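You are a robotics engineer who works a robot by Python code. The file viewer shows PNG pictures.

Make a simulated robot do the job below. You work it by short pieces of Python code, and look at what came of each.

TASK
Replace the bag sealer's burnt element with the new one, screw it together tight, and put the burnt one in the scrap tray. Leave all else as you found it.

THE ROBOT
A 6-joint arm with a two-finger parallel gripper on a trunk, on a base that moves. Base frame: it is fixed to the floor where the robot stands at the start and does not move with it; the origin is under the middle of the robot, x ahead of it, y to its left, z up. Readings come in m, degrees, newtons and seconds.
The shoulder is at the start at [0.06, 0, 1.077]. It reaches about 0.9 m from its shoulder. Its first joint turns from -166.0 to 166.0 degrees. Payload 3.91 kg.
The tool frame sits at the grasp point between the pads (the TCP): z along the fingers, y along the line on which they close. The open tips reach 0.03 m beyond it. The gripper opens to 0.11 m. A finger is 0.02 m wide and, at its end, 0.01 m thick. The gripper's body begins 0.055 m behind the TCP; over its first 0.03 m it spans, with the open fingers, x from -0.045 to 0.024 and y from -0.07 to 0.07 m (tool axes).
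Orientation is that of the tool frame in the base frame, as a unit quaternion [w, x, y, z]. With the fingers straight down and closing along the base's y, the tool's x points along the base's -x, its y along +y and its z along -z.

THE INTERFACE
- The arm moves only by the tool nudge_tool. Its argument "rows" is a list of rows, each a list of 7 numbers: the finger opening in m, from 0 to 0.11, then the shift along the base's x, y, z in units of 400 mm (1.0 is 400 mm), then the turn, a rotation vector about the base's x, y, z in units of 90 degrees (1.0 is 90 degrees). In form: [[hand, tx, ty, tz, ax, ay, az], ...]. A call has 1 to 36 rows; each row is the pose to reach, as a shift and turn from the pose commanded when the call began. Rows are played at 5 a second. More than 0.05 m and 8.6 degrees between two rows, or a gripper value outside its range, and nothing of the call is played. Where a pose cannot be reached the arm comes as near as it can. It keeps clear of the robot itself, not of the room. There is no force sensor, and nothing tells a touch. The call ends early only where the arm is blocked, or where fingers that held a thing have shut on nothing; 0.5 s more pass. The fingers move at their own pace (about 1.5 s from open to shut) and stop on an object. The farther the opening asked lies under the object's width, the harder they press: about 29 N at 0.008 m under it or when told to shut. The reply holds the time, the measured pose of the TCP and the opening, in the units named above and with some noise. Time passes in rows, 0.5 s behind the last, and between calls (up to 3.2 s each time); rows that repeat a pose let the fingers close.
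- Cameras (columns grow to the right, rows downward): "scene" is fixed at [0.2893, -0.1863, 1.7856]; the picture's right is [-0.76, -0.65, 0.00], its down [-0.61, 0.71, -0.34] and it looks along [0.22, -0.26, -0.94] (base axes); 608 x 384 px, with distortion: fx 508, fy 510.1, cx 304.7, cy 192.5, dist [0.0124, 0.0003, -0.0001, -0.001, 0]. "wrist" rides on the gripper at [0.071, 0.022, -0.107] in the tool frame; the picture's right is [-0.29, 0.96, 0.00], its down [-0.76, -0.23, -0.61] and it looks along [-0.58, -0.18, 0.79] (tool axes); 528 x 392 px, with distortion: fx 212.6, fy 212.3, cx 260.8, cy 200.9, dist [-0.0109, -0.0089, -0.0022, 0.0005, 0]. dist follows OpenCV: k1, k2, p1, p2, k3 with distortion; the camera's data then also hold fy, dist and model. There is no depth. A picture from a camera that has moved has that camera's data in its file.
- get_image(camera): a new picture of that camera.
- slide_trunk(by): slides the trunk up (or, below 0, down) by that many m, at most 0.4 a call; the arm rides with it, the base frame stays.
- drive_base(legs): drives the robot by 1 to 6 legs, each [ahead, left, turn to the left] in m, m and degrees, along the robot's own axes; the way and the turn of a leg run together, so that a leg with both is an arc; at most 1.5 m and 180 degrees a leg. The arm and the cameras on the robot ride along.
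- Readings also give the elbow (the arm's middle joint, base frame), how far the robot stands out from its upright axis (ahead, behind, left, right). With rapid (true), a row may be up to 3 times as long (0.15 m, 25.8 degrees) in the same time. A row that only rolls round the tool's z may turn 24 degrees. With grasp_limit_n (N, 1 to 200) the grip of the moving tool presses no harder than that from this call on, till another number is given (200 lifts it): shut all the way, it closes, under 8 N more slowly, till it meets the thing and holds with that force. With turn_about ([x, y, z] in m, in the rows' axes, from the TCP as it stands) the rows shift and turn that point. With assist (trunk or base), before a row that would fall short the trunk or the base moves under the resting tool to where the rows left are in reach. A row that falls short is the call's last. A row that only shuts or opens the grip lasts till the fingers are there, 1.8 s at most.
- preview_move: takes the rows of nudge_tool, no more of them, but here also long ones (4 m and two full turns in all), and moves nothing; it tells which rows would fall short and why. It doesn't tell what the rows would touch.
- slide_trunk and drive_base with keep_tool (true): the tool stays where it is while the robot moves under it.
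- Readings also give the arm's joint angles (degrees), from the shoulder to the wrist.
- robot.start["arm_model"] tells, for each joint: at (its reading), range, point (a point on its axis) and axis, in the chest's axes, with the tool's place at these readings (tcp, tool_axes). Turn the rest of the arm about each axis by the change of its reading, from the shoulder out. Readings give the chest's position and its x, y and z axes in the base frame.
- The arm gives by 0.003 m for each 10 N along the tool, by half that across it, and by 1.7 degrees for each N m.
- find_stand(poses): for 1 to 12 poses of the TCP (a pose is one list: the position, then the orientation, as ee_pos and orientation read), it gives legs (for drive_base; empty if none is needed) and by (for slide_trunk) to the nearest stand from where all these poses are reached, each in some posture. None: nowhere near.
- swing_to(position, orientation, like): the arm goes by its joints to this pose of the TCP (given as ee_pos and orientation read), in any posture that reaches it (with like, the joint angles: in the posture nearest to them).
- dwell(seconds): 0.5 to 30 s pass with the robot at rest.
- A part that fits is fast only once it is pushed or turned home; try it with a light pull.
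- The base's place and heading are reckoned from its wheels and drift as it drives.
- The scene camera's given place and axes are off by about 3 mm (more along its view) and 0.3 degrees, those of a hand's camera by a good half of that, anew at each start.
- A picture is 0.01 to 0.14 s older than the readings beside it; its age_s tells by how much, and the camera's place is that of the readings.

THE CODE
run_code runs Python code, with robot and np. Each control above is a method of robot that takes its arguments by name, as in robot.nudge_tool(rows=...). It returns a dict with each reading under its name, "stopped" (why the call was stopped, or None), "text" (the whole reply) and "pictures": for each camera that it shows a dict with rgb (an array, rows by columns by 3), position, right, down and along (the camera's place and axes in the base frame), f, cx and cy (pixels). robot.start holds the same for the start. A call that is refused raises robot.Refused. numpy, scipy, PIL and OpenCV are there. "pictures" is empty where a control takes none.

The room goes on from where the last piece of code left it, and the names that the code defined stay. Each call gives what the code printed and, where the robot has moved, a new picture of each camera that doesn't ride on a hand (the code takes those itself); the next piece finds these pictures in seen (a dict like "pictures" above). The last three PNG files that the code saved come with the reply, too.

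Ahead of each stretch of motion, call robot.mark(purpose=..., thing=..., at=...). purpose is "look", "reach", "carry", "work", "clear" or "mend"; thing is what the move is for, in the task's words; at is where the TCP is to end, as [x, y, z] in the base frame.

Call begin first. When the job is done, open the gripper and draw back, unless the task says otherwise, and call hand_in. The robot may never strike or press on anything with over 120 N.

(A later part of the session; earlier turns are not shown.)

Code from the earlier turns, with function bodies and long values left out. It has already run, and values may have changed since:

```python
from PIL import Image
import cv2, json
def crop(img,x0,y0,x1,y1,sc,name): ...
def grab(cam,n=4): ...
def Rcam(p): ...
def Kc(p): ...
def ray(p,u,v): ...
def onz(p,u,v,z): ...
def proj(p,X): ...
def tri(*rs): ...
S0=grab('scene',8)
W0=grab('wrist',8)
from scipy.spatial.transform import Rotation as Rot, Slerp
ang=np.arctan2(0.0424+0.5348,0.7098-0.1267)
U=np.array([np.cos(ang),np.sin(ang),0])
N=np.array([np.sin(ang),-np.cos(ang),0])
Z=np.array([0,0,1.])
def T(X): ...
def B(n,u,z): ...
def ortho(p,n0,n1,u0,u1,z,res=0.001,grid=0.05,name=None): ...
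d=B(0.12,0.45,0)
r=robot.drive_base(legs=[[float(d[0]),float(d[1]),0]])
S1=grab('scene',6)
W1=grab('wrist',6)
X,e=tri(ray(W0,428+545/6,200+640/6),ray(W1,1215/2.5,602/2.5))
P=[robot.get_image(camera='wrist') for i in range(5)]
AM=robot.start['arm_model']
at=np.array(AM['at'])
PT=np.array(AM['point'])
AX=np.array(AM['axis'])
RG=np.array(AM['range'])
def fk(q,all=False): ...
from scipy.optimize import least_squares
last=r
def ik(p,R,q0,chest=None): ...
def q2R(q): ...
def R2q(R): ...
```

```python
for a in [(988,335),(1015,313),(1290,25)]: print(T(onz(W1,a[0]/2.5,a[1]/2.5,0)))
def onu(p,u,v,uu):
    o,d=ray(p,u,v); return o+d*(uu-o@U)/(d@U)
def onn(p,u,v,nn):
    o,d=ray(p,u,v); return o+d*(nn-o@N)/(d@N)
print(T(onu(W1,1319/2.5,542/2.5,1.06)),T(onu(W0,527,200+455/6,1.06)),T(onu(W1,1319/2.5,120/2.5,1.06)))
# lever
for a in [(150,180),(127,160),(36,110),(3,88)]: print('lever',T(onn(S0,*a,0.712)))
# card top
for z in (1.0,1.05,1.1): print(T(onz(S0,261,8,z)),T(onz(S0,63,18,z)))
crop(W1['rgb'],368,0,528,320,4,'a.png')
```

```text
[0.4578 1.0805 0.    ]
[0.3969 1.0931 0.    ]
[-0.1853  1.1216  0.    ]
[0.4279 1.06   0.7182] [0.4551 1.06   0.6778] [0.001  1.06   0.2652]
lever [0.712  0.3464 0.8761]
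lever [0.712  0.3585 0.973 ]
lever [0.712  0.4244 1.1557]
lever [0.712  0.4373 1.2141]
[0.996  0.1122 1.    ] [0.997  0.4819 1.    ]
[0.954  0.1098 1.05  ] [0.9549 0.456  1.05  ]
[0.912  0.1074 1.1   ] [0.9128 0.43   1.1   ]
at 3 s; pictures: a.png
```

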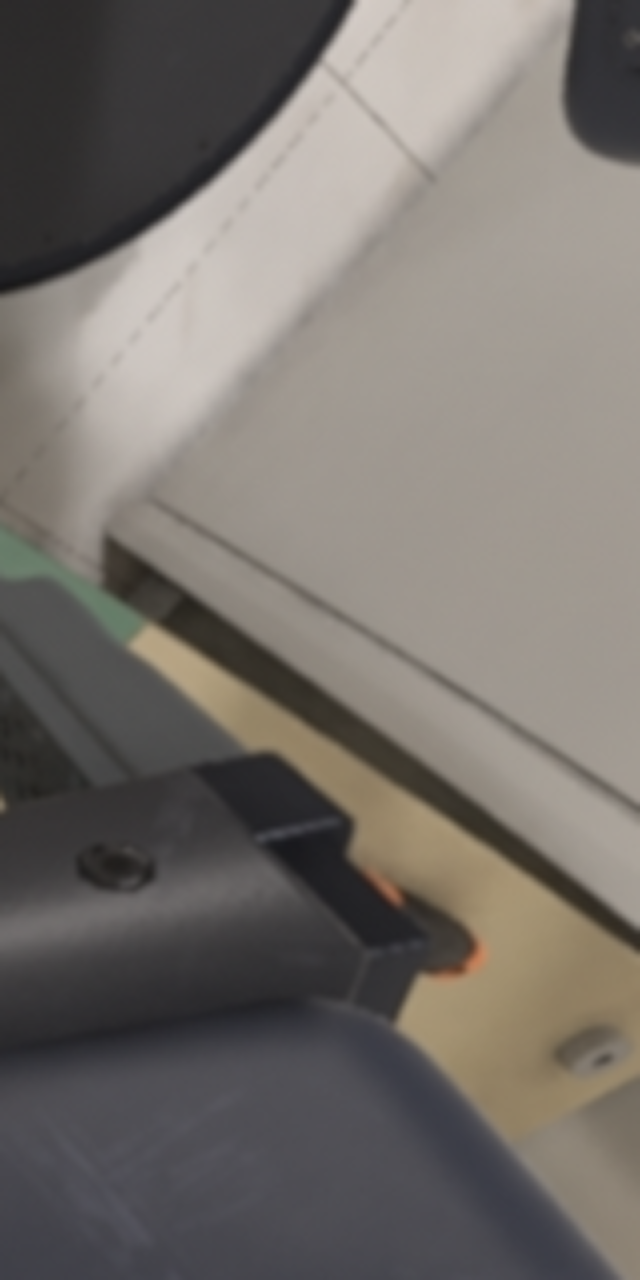

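```python
cmd=dict(p=np.array(r['ee_pos']),R=q2R(r['orientation']),g=0.11)
log=[]
def Rdown(yaw,tilt=0):
    # yaw: azimuth of tool x in bench frame (0=+n, 90=+u); tilt: fingers lean toward tool +x side
    x=np.cos(np.radians(yaw))*N+np.sin(np.radians(yaw))*U; z=-Z; y=np.cross(z,x)
    return np.array([x,y,z]).T@Rot.from_rotvec([0,np.radians(tilt),0]).as_matrix()
def dense(wps,step=0.04,astep=8.0,start=None):
    p,R,g=(cmd['p'],cmd['R'],cmd['g']) if start is None else start; out=[]
    for w in wps:
        p1=p if w[0] is None else np.array(w[0],float); R1=R if len(w)<2 or w[1] is None else w[1]; g1=g if len(w)<3 or w[2] is None else w[2]
        st=w[3] if len(w)>3 else step
        rv=Rot.from_matrix(R1@R.T).as_rotvec()
        n=max(1,int(np.ceil(max(np.linalg.norm(p1-p)/st,np.degrees(np.linalg.norm(rv))/astep)-1e-9)))
        for i in range(1,n+1):
            t=i/n; out.append((p+(p1-p)*t,Rot.from_rotvec(rv*t).as_matrix()@R,g+(g1-g)*t))
        p,R,g=p1,R1,g1
    return out
def mkrows(poses):
    return [[float(g)]+[float(v) for v in (p-cmd['p'])/0.4]+[float(v) for v in Rot.from_matrix(R@cmd['R'].T).as_rotvec()/(np.pi/2)] for p,R,g in poses]
def report(r):
    e=np.array(r['ee_pos'])-cmd['p']; a=np.degrees(Rot.from_matrix(q2R(r['orientation'])@cmd['R'].T).as_rotvec())
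    print('t',r['time'],'cmd',T(cmd['p']),'err mm',np.round(T(e)*1e3,1),'deg',np.round(T(a),2),'g',r['gripper_width'],'q',r['joint angles'],'stop',r['stopped'])
def play(poses,quiet=False,**kw):
    global last
    for i in range(0,len(poses),36):
        ch=poses[i:i+36]; r=robot.nudge_tool(rows=mkrows(ch),**kw); last=r
        cmd['p'],cmd['R'],cmd['g']=ch[-1]
        log.append((dict(cmd),{k:v for k,v in r.items() if k!='pictures'}))
        if not quiet or r['stopped']: report(r)
        if r['stopped']:
            print(r['text']); cmd['p']=np.array(r['ee_pos']); cmd['R']=q2R(r['orientation']); raise RuntimeError('stopped')
    return r
def go(wps,step=0.04,astep=8.0,**kw): return play(dense(wps,step,astep),**kw)
def check(poses,every=1,pr=True):
    q=np.array(last['joint angles'])
    for i,(p,R,g) in enumerate(poses):
        q,e=ik(p,R,q)
        if pr and (i%every==0 or i==len(poses)-1 or e>1e-3):
            _,_,pts=fk(q,True); pts=pts@np.array(last['chest axes'])+np.array(last['chest position'])
            print(i,np.round(q,0),round(e,4),'elb',np.round(T(pts[3]),3),'wr',np.round(T(pts[5]),3))
    return q
def mark(pu,th,p): robot.mark(purpose=pu,thing=th,at=[float(v) for v in p])
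tgt=B(0.52,0.80,0.99)
ps_=dense([(tgt,Rdown(-90,10),0.07)],0.045)
check(ps_,4)
mark('reach','screwdriver',tgt)
r=play(ps_); print(r['text'], r['pictures'].keys())
W2=grab('wrist',4); crop(W2['rgb'],0,0,528,392,2.5,'b.png')
```

```text
0 [ 71.  23.   0.  99.  -1.  58. -74.] 0.0 elb [0.268 0.448 1.424] wr [0.511 0.328 1.224]
4 [ 43.  20.   0. 105.  -5.  56. -59.] 0.0 elb [0.26  0.502 1.43 ] wr [0.517 0.513 1.213]
8 [ 16.  28.   0.  96.  -7.  61. -46.] 0.0 elb [0.291 0.569 1.413] wr [0.52  0.698 1.201]
11 [  2.  39.   0.  79.  -8.  69. -43.] 0.0 elb [0.316 0.641 1.378] wr [0.52  0.836 1.192]
t 6.3 cmd [0.52 0.8  0.99] err mm [ 0.6 -0.6  0.9] deg [-0.01  0.37 -0.26] g 0.0696 q [1.8, 39.3, 0.0, 78.8, -7.5, 69.3, -43.3] stop None
time: 6.3
ee_pos: [0.9344, 0.1924, 0.9909]
orientation: [-0.082, -0.377, 0.922, -0.03]
gripper_width: 0.0696
joint angles: [1.8, 39.3, 0.0, 78.8, -7.5, 69.3, -43.3]
elbow: [0.6779, 0.2257, 1.3764]
joints allow a turn about the tool's z of: [210.0, -130.0]
trunk travel left (down, up): [-0.517, 0.073]
robot x, y, heading: [0.412, 0.2353, -0.4]
stands out: [0.595, 0.296, 0.296, 0.296]
chest position: [0.4127, 0.2337, 1.0767]
chest axes: [[1.0, -0.0018, -0.0008], [0.0018, 1.0, -0.0004], [0.0008, 0.0004, 1.0]] dict_keys([])
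at 6 s; pictures: scene, b.png
```

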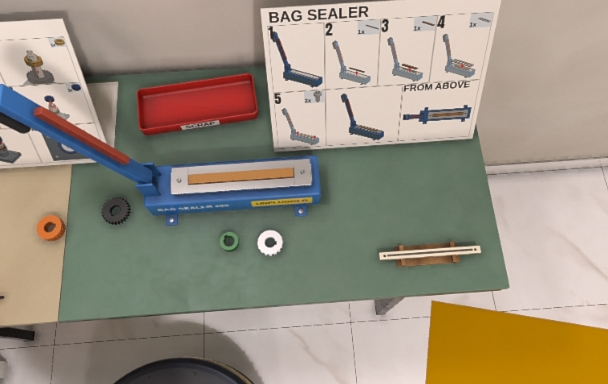

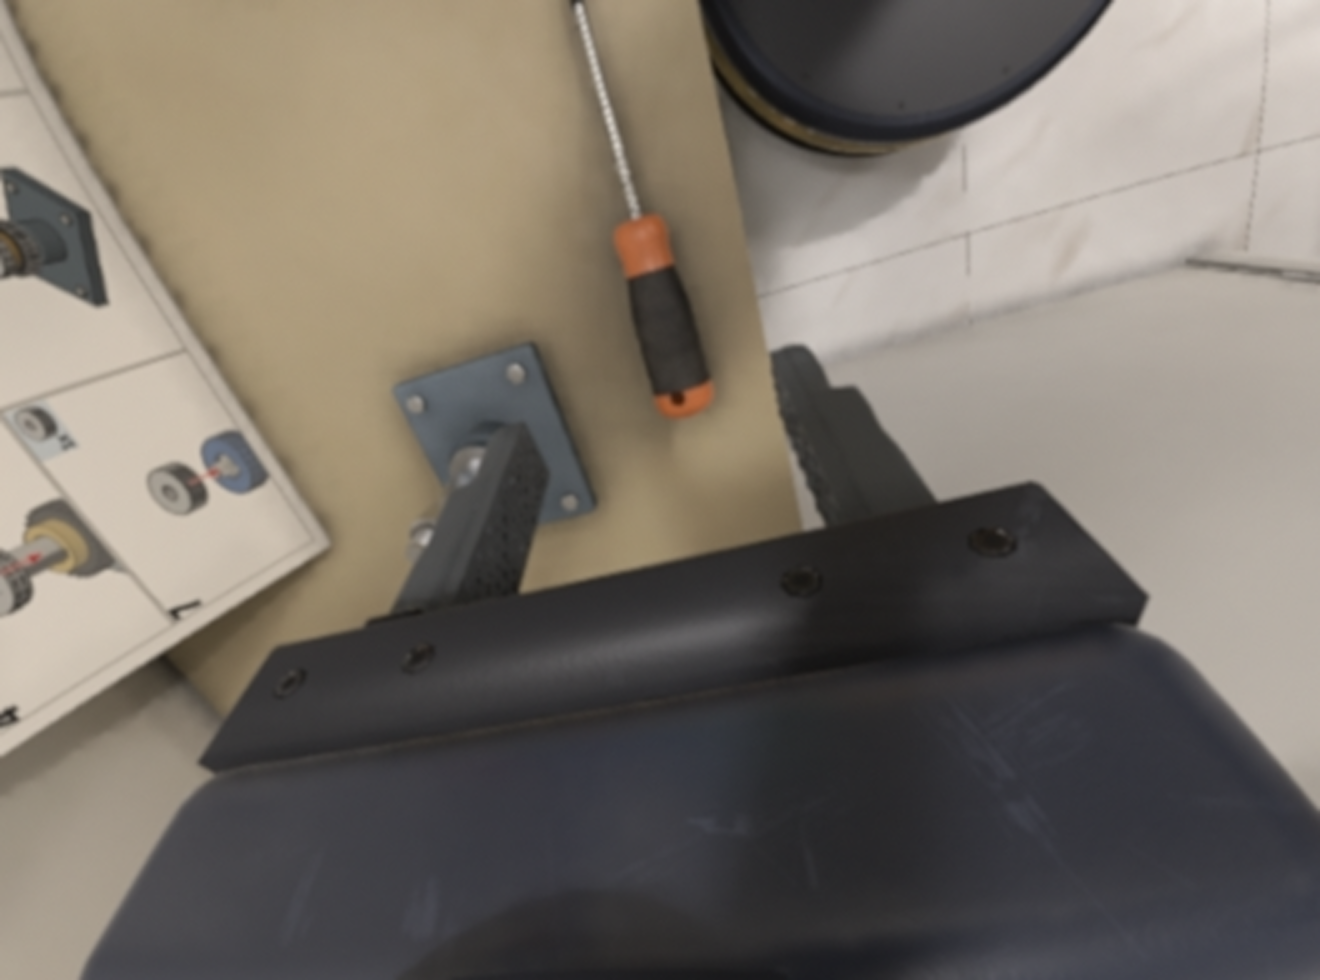

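```python
ortho(W2,0.42,0.75,0.6,1.05,0.80,res=0.0004,grid=0.025,name='a.png')
crop(W2['rgb'],200,0,330,190,6,'b.png')
for n,a,z in [('end',(687,417),.8),('neck',(637,217),.8),('tipbase',(577,3),.8),('c1',(531,343),.79),('c2',(594,510),.79),('c3',(395,386),.79),('b1',(515,372),.792),('b2',(415,403),.792),('b3',(569,502),.792)]:
    print(n,T(onz(W2,a[0]/2.5,a[1]/2.5,z)))
X,e=tri(ray(W2,687/2.5,417/2.5),ray(W1,1215/2.5,602/2.5)); print('handle end',T(X),e)
print(T(onn(W2,420/2.5,538/2.5,0.617)))
print('partition floor',T(onz(W2,835/2.5,362/2.5,0)),T(onz(W2,1187/2.5,262/2.5,0)))
```

```text
end [0.5215 0.8489 0.8   ]
neck [0.5182 0.7382 0.8   ]
tipbase [0.5182 0.6489 0.8   ]
c1 [0.5992 0.7825 0.79  ]
c2 [0.6012 0.899  0.79  ]
c3 [0.6922 0.7824 0.79  ]
b1 [0.6147 0.7954 0.792 ]
b2 [0.684  0.7955 0.792 ]
b3 [0.6149 0.8877 0.792 ]
handle end [0.5173 0.8412 0.8242] [0.0024, 0.0024]
[0.617  0.8187 0.9467]
partition floor [ 0.2616  1.0812 -0.    ] [-0.3946  1.0753  0.    ]
at 6 s; pictures: a.png, b.png
```

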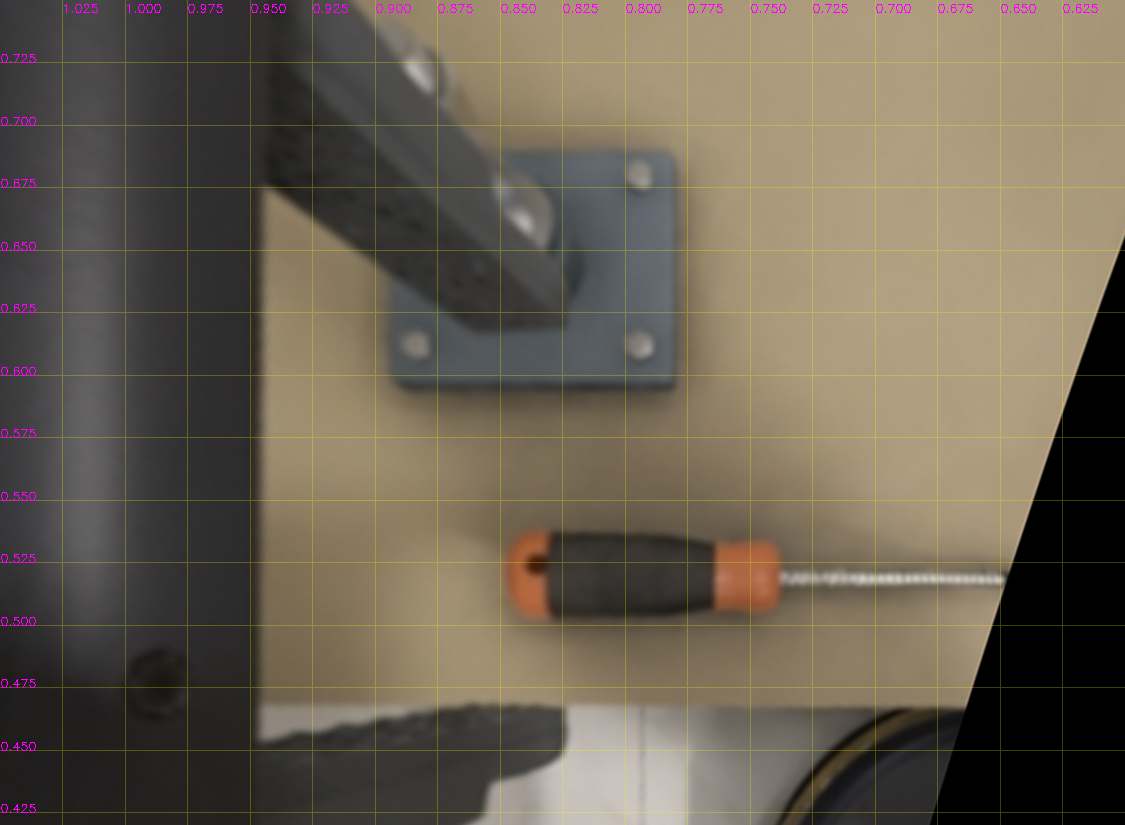

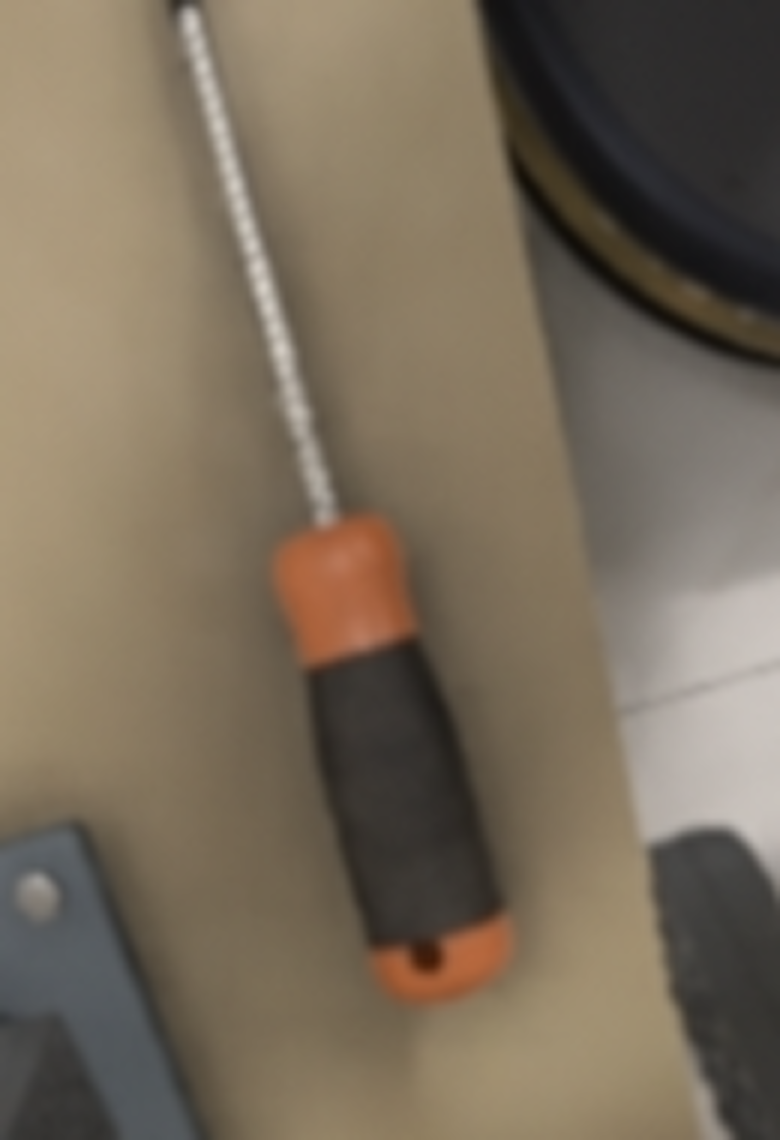

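```python
tgt=B(0.52,0.825,0.875)
ps_=dense([(tgt,Rdown(-90,55),0.06)],0.04,7.5)
check(ps_,2)
print(robot.preview_move(rows=mkrows(ps_))['text'])
mark('reach','screwdriver',tgt)
r=play(ps_)
W3=grab('wrist',4); crop(W3['rgb'],0,0,528,392,2.5,'b.png')
```

```text
0 [ -1.  44.   0.  76. -13.  73. -39.] 0.0 elb [0.327 0.667 1.359] wr [0.52  0.866 1.166]
2 [ -5.  55.   0.  67. -20.  84. -33.] 0.0 elb [0.347 0.717 1.309] wr [0.52  0.923 1.105]
4 [ -8.  68.   0.  56. -26.  97. -30.] 0.0 elb [0.361 0.761 1.243] wr [0.52  0.972 1.033]
5 [ -9.  74.   0.  49. -29. 104. -30.] 0.0 elb [0.366 0.779 1.203] wr [0.52  0.993 0.993]
every row is in reach
t 8.0 cmd [0.52  0.825 0.875] err mm [-1.2 -0.8  0.2] deg [-0.06 -0.26 -0.18] g 0.0598 q [-9.1, 74.4, 0.0, 48.8, -29.5, 104.0, -29.9] stop None
at 8 s; pictures: scene, b.png
```

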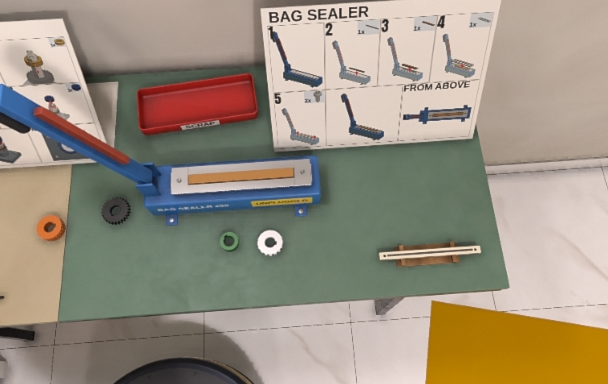

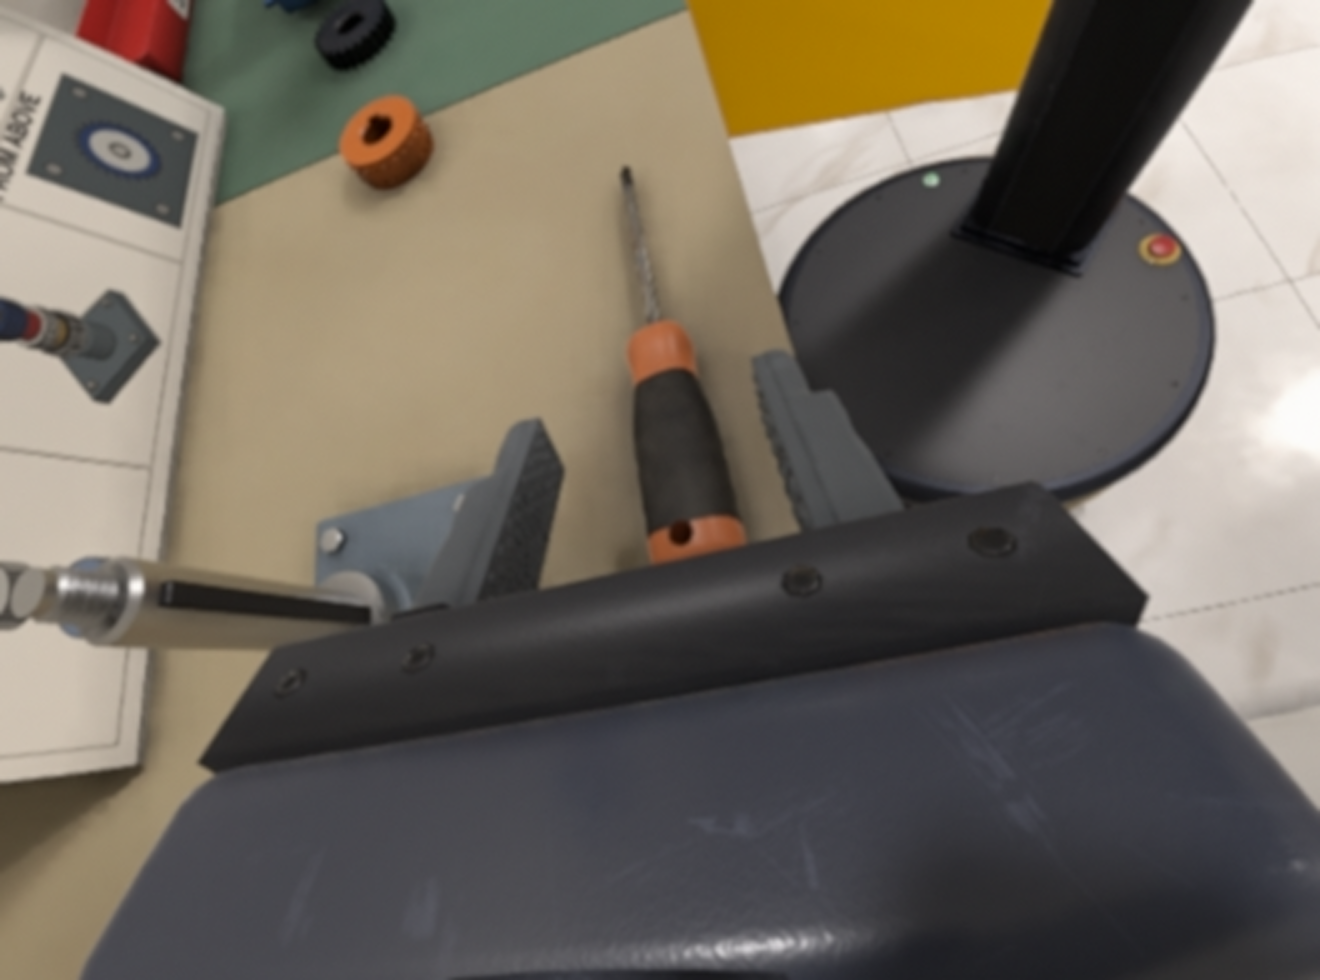

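```python
def gcrop(img,x0,y0,x1,y1,sc,name=None,tick=5):
    c=cv2.resize(img[y0:y1,x0:x1],None,fx=sc,fy=sc,interpolation=cv2.INTER_CUBIC).copy()
    for x in range(int(np.ceil(x0/tick))*tick,x1,tick):
        X=int((x-x0+.5)*sc); cv2.line(c,(X,0),(X,6),(255,255,0),1)
        if x%(2*tick)==0: cv2.putText(c,str(x),(X-10,18),0,.38,(255,0,255),1)
    for y in range(int(np.ceil(y0/tick))*tick,y1,tick):
        Y=int((y-y0+.5)*sc); cv2.line(c,(0,Y),(6,Y),(255,255,0),1)
        if y%(2*tick)==0: cv2.putText(c,str(y),(8,Y+4),0,.38,(255,0,255),1)
    if name: Image.fromarray(c).save(name)
    return c
def px(a,s=2.5): return ((a[0]+.5)/s-.5,(a[1]+.5)/s-.5)
for n,a,b in [('hole',(677,397),(681,532)),('b2',(415,403),(331,541)),('c3',(394,387),(318,523)),('neck',(637,217),(654,321)),('tipbase',(577,3),(627,183)),('ring',(651,271),(664,370))]:
    X,e=tri(ray(W2,*px(a)),ray(W3,*px(b))); print(n,T(X),e)
X,e=tri(ray(S0,4,296.8),ray(W3,*px((626,167)))); print('tip',T(X),e)
X,e=tri(ray(S0,57.7,321.5),ray(W3,*px((688,8)))); print('matcorner',T(X),e)
X,e=tri(ray(S0,49.4,226.6),ray(W3,*px((377,128)))); print('orange',T(X),e)
a=ortho(W2,0.45,0.70,0.6,0.9,0.80,res=0.0005,grid=0.025); b=ortho(W3,0.45,0.70,0.6,0.9,0.80,res=0.0005,grid=0.025)
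Image.fromarray(np.hstack([a,b])).save('a.png')
gcrop(W3['rgb'],225,55,305,145,10,'b.png')
```

```text
hole [0.5226 0.8274 0.8261] [0.0005, 0.0005]
b2 [0.6734 0.7925 0.8121] [0.0009, 0.0009]
c3 [0.6832 0.7809 0.8088] [0.0013, 0.0013]
neck [0.518  0.7384 0.8176] [0.0006, 0.0006]
tipbase [0.5186 0.6504 0.8057] [0.0006, 0.0006]
ring [0.5179 0.7633 0.821 ] [0.0003, 0.0003]
tip [0.5202 0.636  0.8024] [0.0017, 0.0017]
matcorner [0.4686 0.5328 0.7968] [0.0007, 0.0007]
orange [0.6502 0.5579 0.8156] [0.0012, 0.0012]
at 8 s; pictures: a.png, b.png
```

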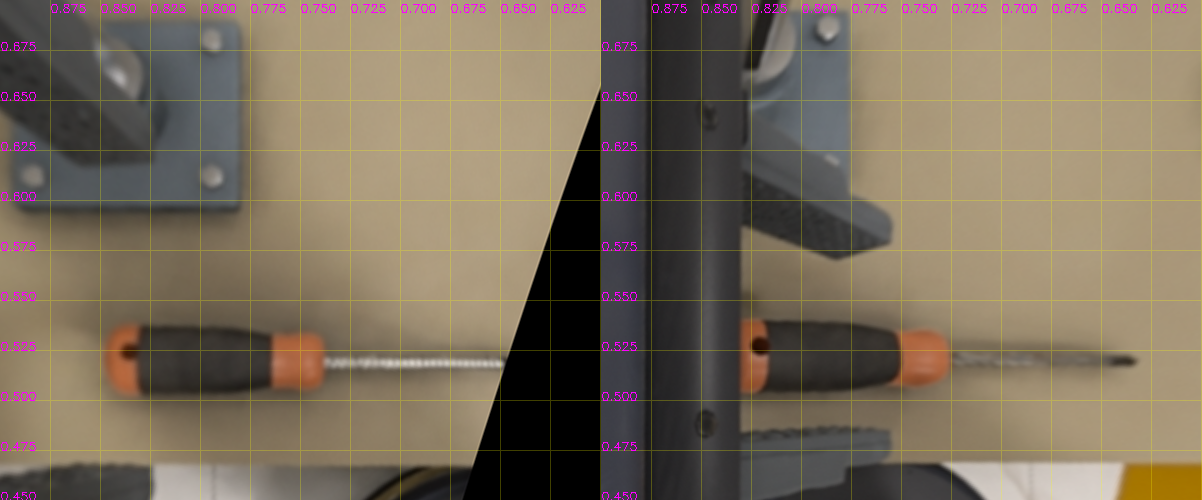

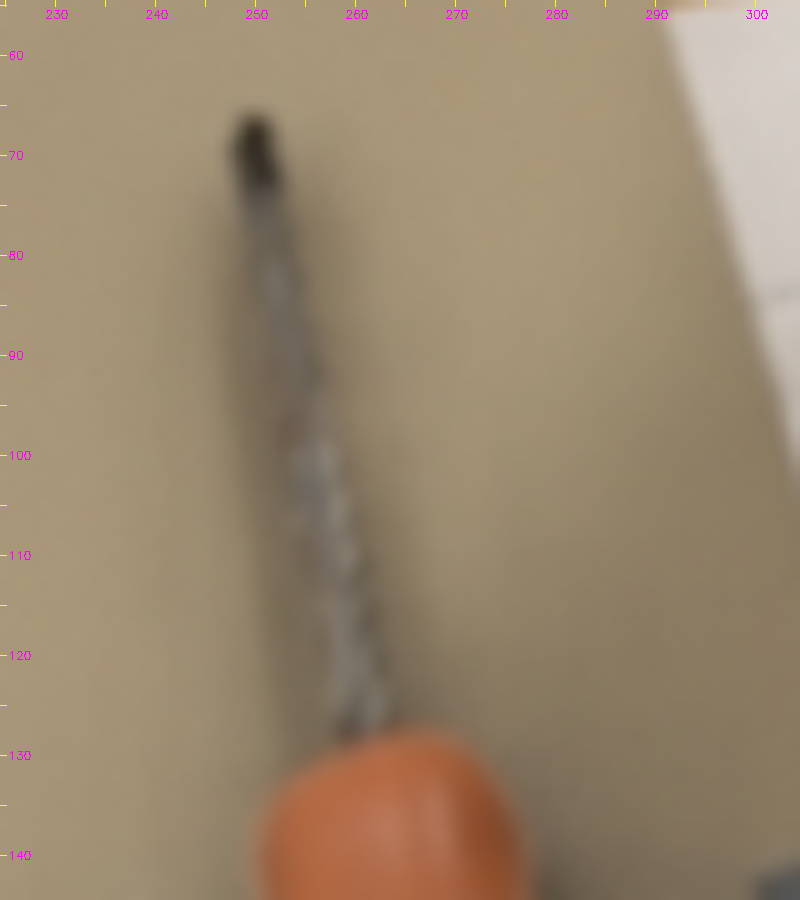

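```python
SD_home=dict(p=B(0.519,0.823,0.8205),R=Rdown(-90,60))
mark('reach','screwdriver',SD_home['p'])
r=go([(B(0.519,0.823,0.835),SD_home['R'],0.052,0.022),(SD_home['p'],None,None,0.008),(None,None,0.0)])
W4=grab('wrist',4)
tgt=B(0.519,0.79,0.92)
mark('carry','screwdriver',tgt)
r=go([(B(0.519,0.823,0.845),None,None,0.013),(tgt,Rdown(-90,50))],0.03)
W5=grab('wrist',4)
Image.fromarray(np.hstack([gcrop(W4['rgb'],170,0,370,260,4,tick=10),gcrop(W5['rgb'],170,0,370,260,4,tick=10)])).save('a.png')
```

```text
t 9.7 cmd [0.519  0.823  0.8205] err mm [1.3 2.9 2.6] deg [-0.46 -0.05 -0.22] g 0.0329 q [-9.6, 84.2, 0.0, 41.1, -31.4, 107.4, -29.3] stop None
t 11.2 cmd [0.519 0.79  0.92 ] err mm [ 1.6 -0.1  0.7] deg [-0.17  0.33  0.06] g 0.0326 q [-6.4, 63.1, 0.0, 61.5, -28.6, 97.6, -31.3] stop None
at 11 s; pictures: scene, a.png
```

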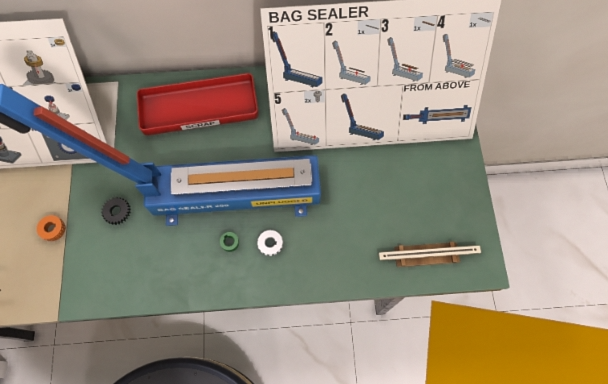

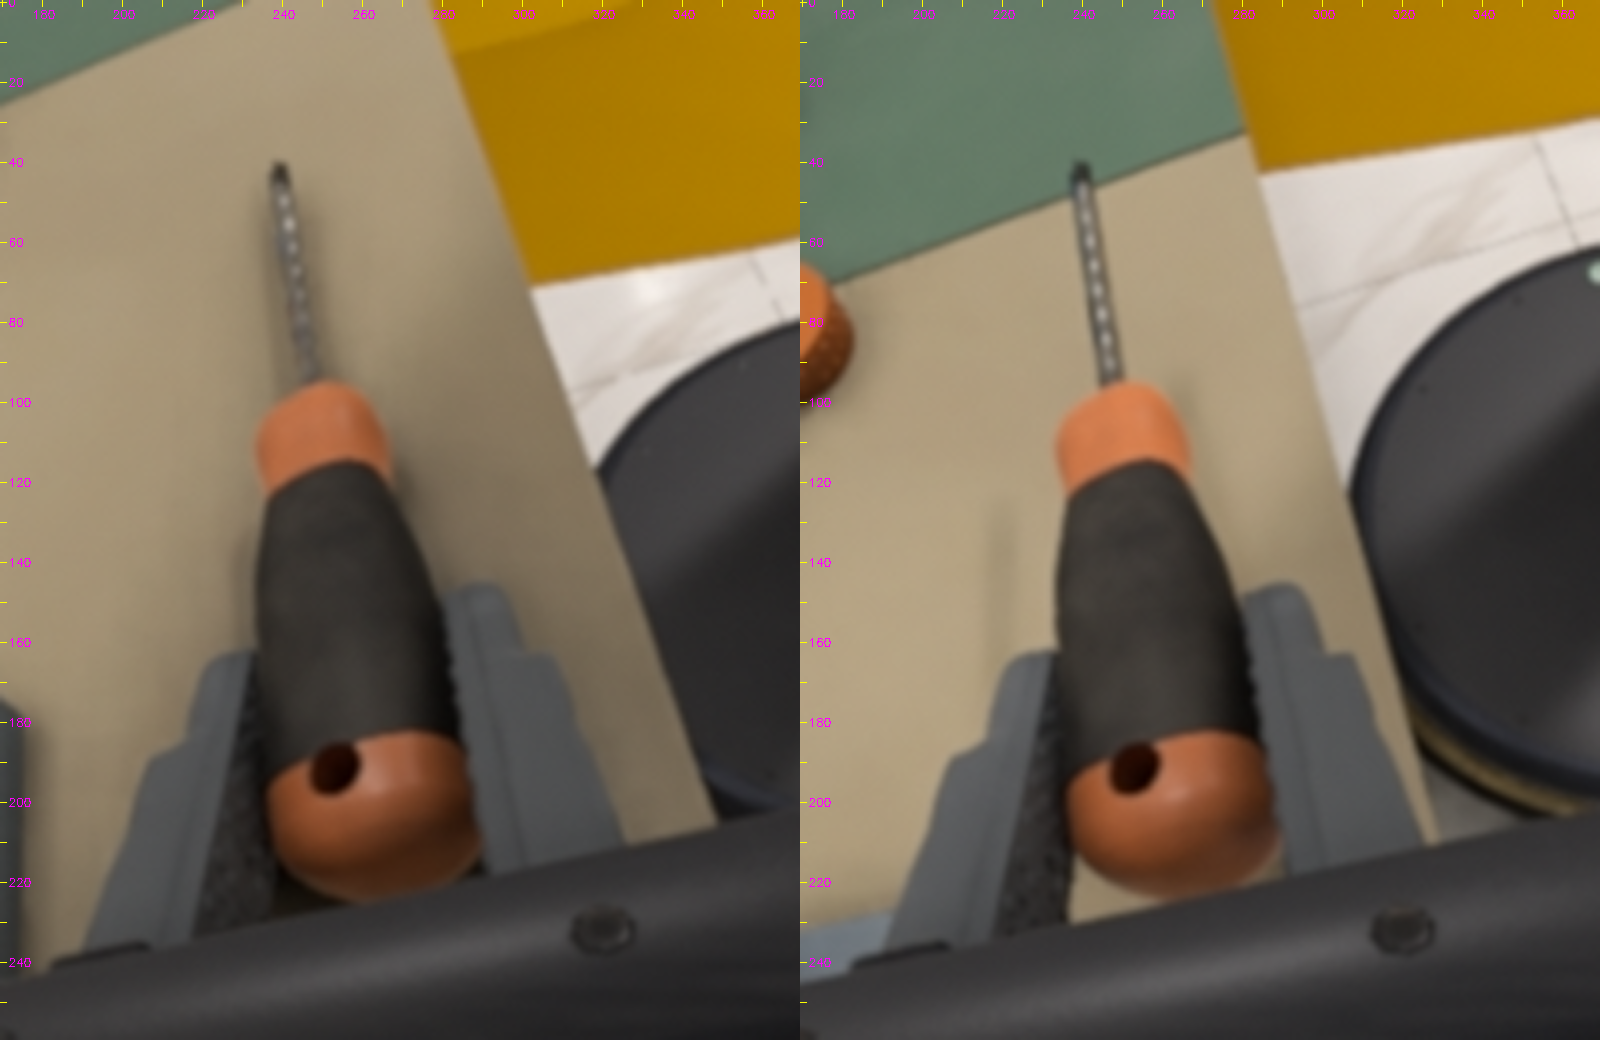

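```python
def smooth(keys,n):
    # keys: rows of (n,u,z,yaw,tilt); spline through them, n rows
    from scipy.interpolate import PchipInterpolator
    K=np.array(keys,float); d=np.maximum(np.linalg.norm(np.diff(K[:,:3],axis=0),axis=1)/0.045,np.linalg.norm(np.diff(K[:,3:5],axis=0),axis=1)/7.8)
    s=np.r_[0,np.cumsum(d)]; f=PchipInterpolator(s,K)
    return [(B(*k[:3]),Rdown(k[3],k[4]),k[5] if len(k)>5 else cmd['g']) for k in f(np.linspace(0,s[-1],n+1)[1:])]
def flow(keys,step=0.045,astep=8.0):
    fine=smooth(keys,1500); p,R=cmd['p'],cmd['R']; c=[]
    for q in fine:
        c.append(max(np.linalg.norm(q[0]-p)/step,np.degrees(Rot.from_matrix(q[1]@R.T).magnitude())/astep)); p,R=q[0],q[1]
    c=np.cumsum(c); n=int(np.ceil(c[-1]))
    return [fine[min(len(fine)-1,int(np.searchsorted(c,c[-1]*i/n)))] for i in range(1,n)]+[fine[-1]]
tipT=np.array([0.0777,0,0.1705])
ps_=flow([(0.519,0.79,0.92,-90,50),(0.53,0.58,1.09,-165,10),(0.60,0.25,1.13,-270,-30)])
check(ps_,3); print([np.round(T(p+R@tipT),2) for p,R,g in ps_[::3]])
print(robot.preview_move(rows=mkrows(ps_))['text'])
```

```text
0 [ -3.  58.   0.  65. -24.  96. -29.] 0.0 elb [0.361 0.721 1.293] wr [0.537 0.918 1.084]
3 [  7.  45.   0.  73. -14.  93. -22.] 0.0 elb [0.351 0.645 1.357] wr [0.574 0.818 1.172]
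6 [ 19.  32.   0.  81.  -6.  89. -14.] 0.0 elb [0.318 0.577 1.4  ] wr [0.584 0.71  1.241]
9 [30. 23.  0. 87. -1. 83. -5.] 0.0 elb [0.274 0.531 1.425] wr [0.57  0.612 1.285]
12 [41. 16.  0. 92.  0. 75.  6.] 0.0 elb [0.235 0.507 1.435] wr [0.546 0.532 1.305]
15 [50. 12.  0. 94. -2. 68. 19.] 0.0 elb [0.212 0.498 1.439] wr [0.526 0.474 1.316]
18 [56. 12.  0. 93. -9. 62. 38.] 0.0 elb [0.214 0.492 1.439] wr [0.524 0.433 1.32 ]
21 [ 60.  17.   0.  88. -20.  62.  60.] 0.0 elb [0.244 0.48  1.433] wr [0.549 0.397 1.317]
24 [ 64.  27.   0.  76. -30.  69.  80.] 0.0 elb [0.297 0.456 1.415] wr [0.6   0.352 1.308]
[array([0.5 , 0.6 , 0.88]), array([0.45, 0.57, 0.9 ]), array([0.42, 0.57, 0.93]), array([0.42, 0.56, 0.94]), array([0.45, 0.53, 0.93]), array([0.49, 0.49, 0.93]), array([0.54, 0.42, 0.94]), array([0.58, 0.33, 0.94]), array([0.6 , 0.23, 0.94])]
every row is in reach
at 11 s; pictures: scene
```

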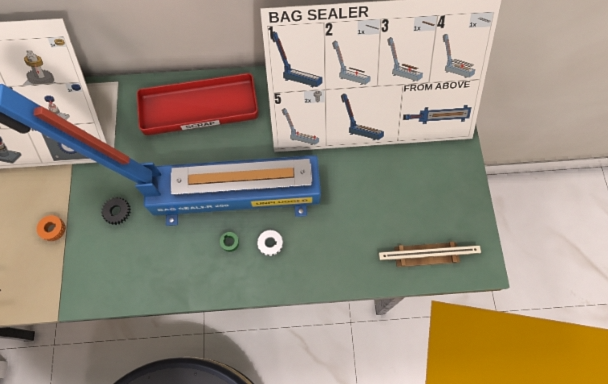

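```python
d=B(0.08,-0.17,0)
mark('carry','screwdriver',ps_[-1][0]+d)
r0=play(ps_)
W6=grab('wrist',4)
r=robot.drive_base(legs=[[float(d[0]),float(d[1]),0]]); last=r; print(r['text'])
cmd['p']=np.array(r['ee_pos']); cmd['R']=q2R(r['orientation']); print(T(cmd['p']))
W7=grab('wrist',6); S7=grab('scene',6)
gcrop(W7['rgb'],0,0,528,300,3,'a.png',tick=10); gcrop(S7['rgb'],130,100,370,280,6,'b.png')
```

```text
t 17.3 cmd [0.6  0.25 1.13] err mm [ 0.4  1.  -0.1] deg [ 0.   -0.08 -0.  ] g 0.0326 q [63.7, 26.8, 0.0, 76.6, -30.5, 69.0, 80.7] stop None
time: 19.1
ee_pos: [0.5366, -0.4274, 1.1307]
orientation: [0.099, 0.893, 0.367, -0.239]
gripper_width: 0.0326
joint angles: [63.7, 26.9, 0.0, 76.5, -30.4, 69.1, 80.6]
elbow: [0.4675, -0.0654, 1.4119]
trunk travel left (down, up): [-0.517, 0.073]
robot x, y, heading: [0.348, 0.0579, -0.2]
stands out: [0.328, 0.296, 0.296, 0.519]
chest position: [0.3477, 0.0556, 1.0769]
chest axes: [[1.0, -0.0026, -0.0001], [0.0026, 1.0, 0.0006], [0.0001, -0.0006, 1.0]]
[0.6812 0.0807 1.1307]
at 19 s; pictures: scene, a.png, b.png
```

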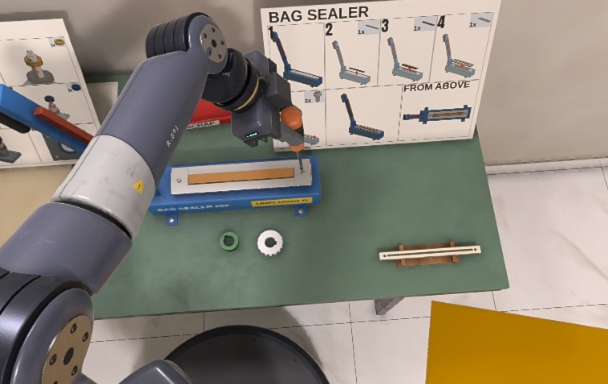

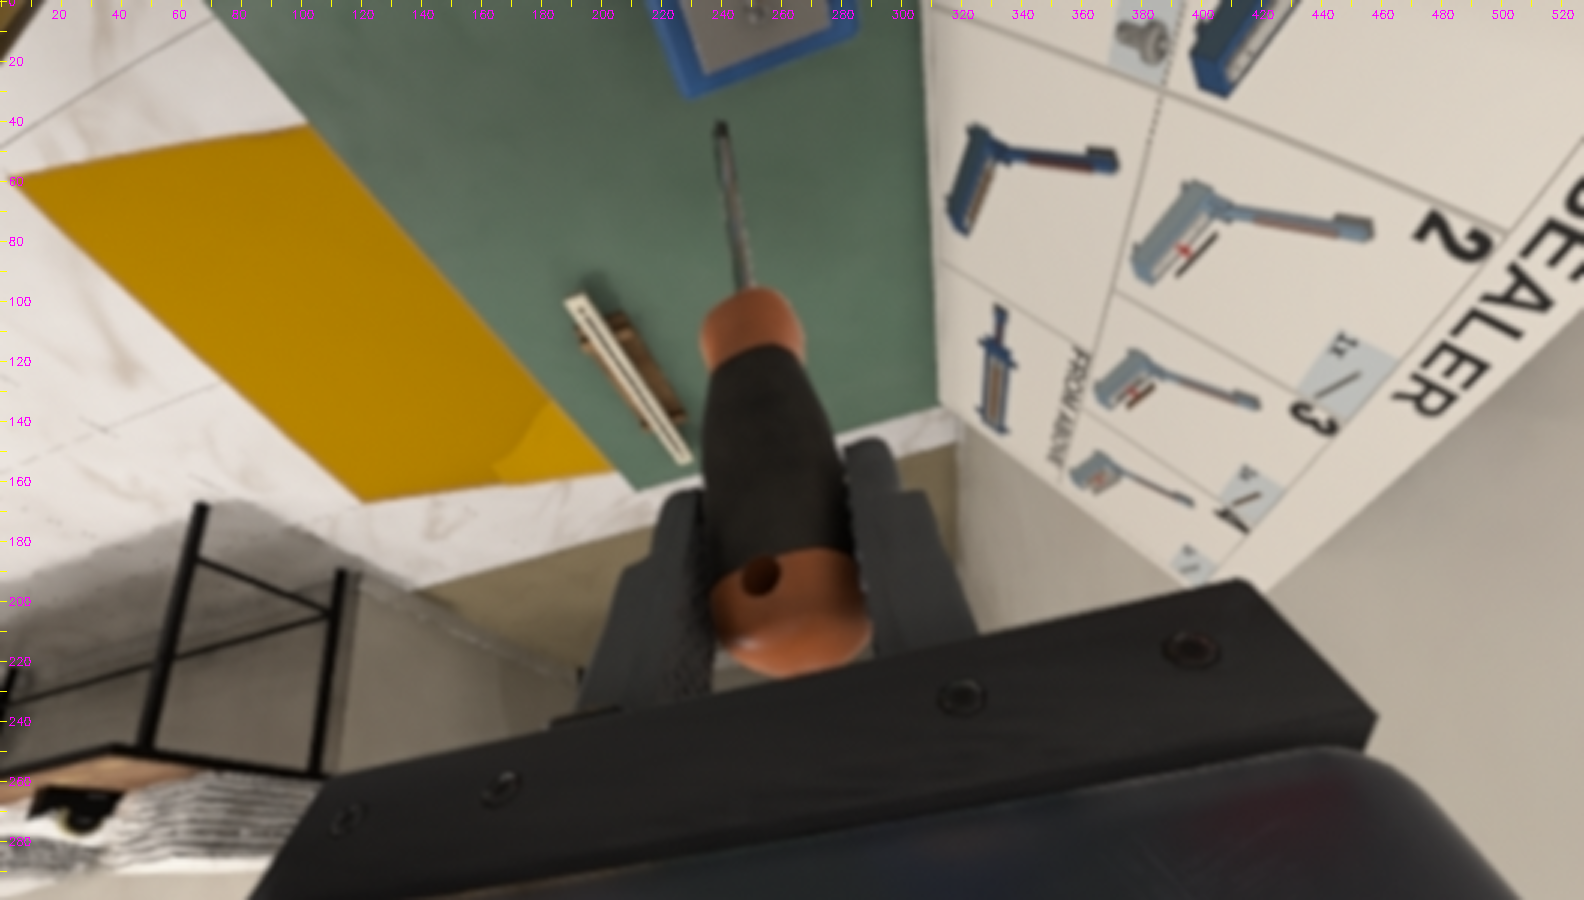

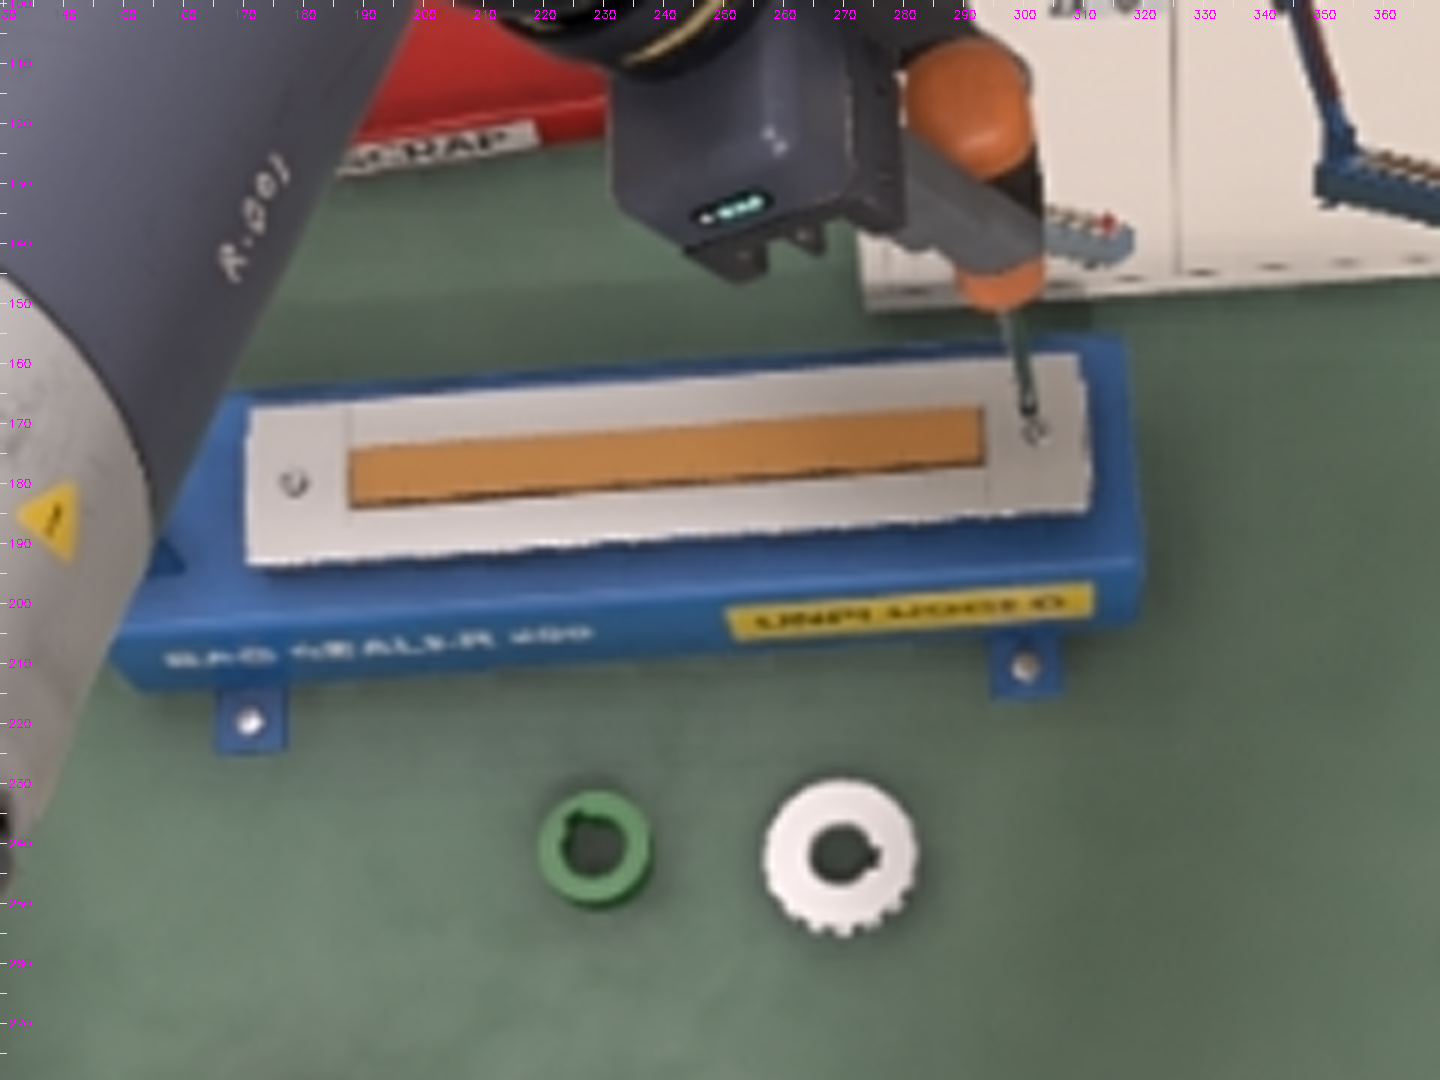

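```python
Rt=q2R(last['orientation']); pt=np.array(last['ee_pos'])
print(Rt.T@(W7['position']-pt), Rt.T@Rcam(W7))
Xs,e=tri(ray(S7,302.1,171.3),ray(W7,251.7,4.3)); print('screw',T(Xs),e)
Xt,e=tri(ray(S7,301.2,169.0),ray(W7,239.4,40.0)); print('tip',T(Xt),e,Rt.T@(Xt-pt))
for n,a,b in [('fc',(311.2,184.2),(233.8,24.2)),('fc2',(309.2,158.6),(273,8.5))]:
    X,e=tri(ray(S7,*a),ray(W7,*b)); print(n,T(X),e)
a=gcrop(W7['rgb'],215,0,290,60,12); b=gcrop(S7['rgb'],275,140,325,200,12)
Image.fromarray(np.hstack([a,b])).save('a.png')
gcrop(W6['rgb'],0,0,528,300,3,'b.png',tick=10)
a=gcrop(W7['rgb'],305,0,470,150,8,'c.png')
```

```text
[ 0.0721  0.0214 -0.1066] [[-0.2879 -0.762  -0.58  ]
 [ 0.9577 -0.2297 -0.1736]
 [-0.0009 -0.6055  0.7959]]
screw [0.7056 0.0569 0.8792] [0.004, 0.004]
tip [0.6842 0.0595 0.9423] [0.004, 0.004] [0.0758 0.0027 0.1737]
fc [0.6787 0.042  0.8759] [0.005, 0.005]
fc2 [0.7308 0.042  0.8759] [0.0058, 0.0058]
at 19 s; pictures: a.png, b.png, c.png
```

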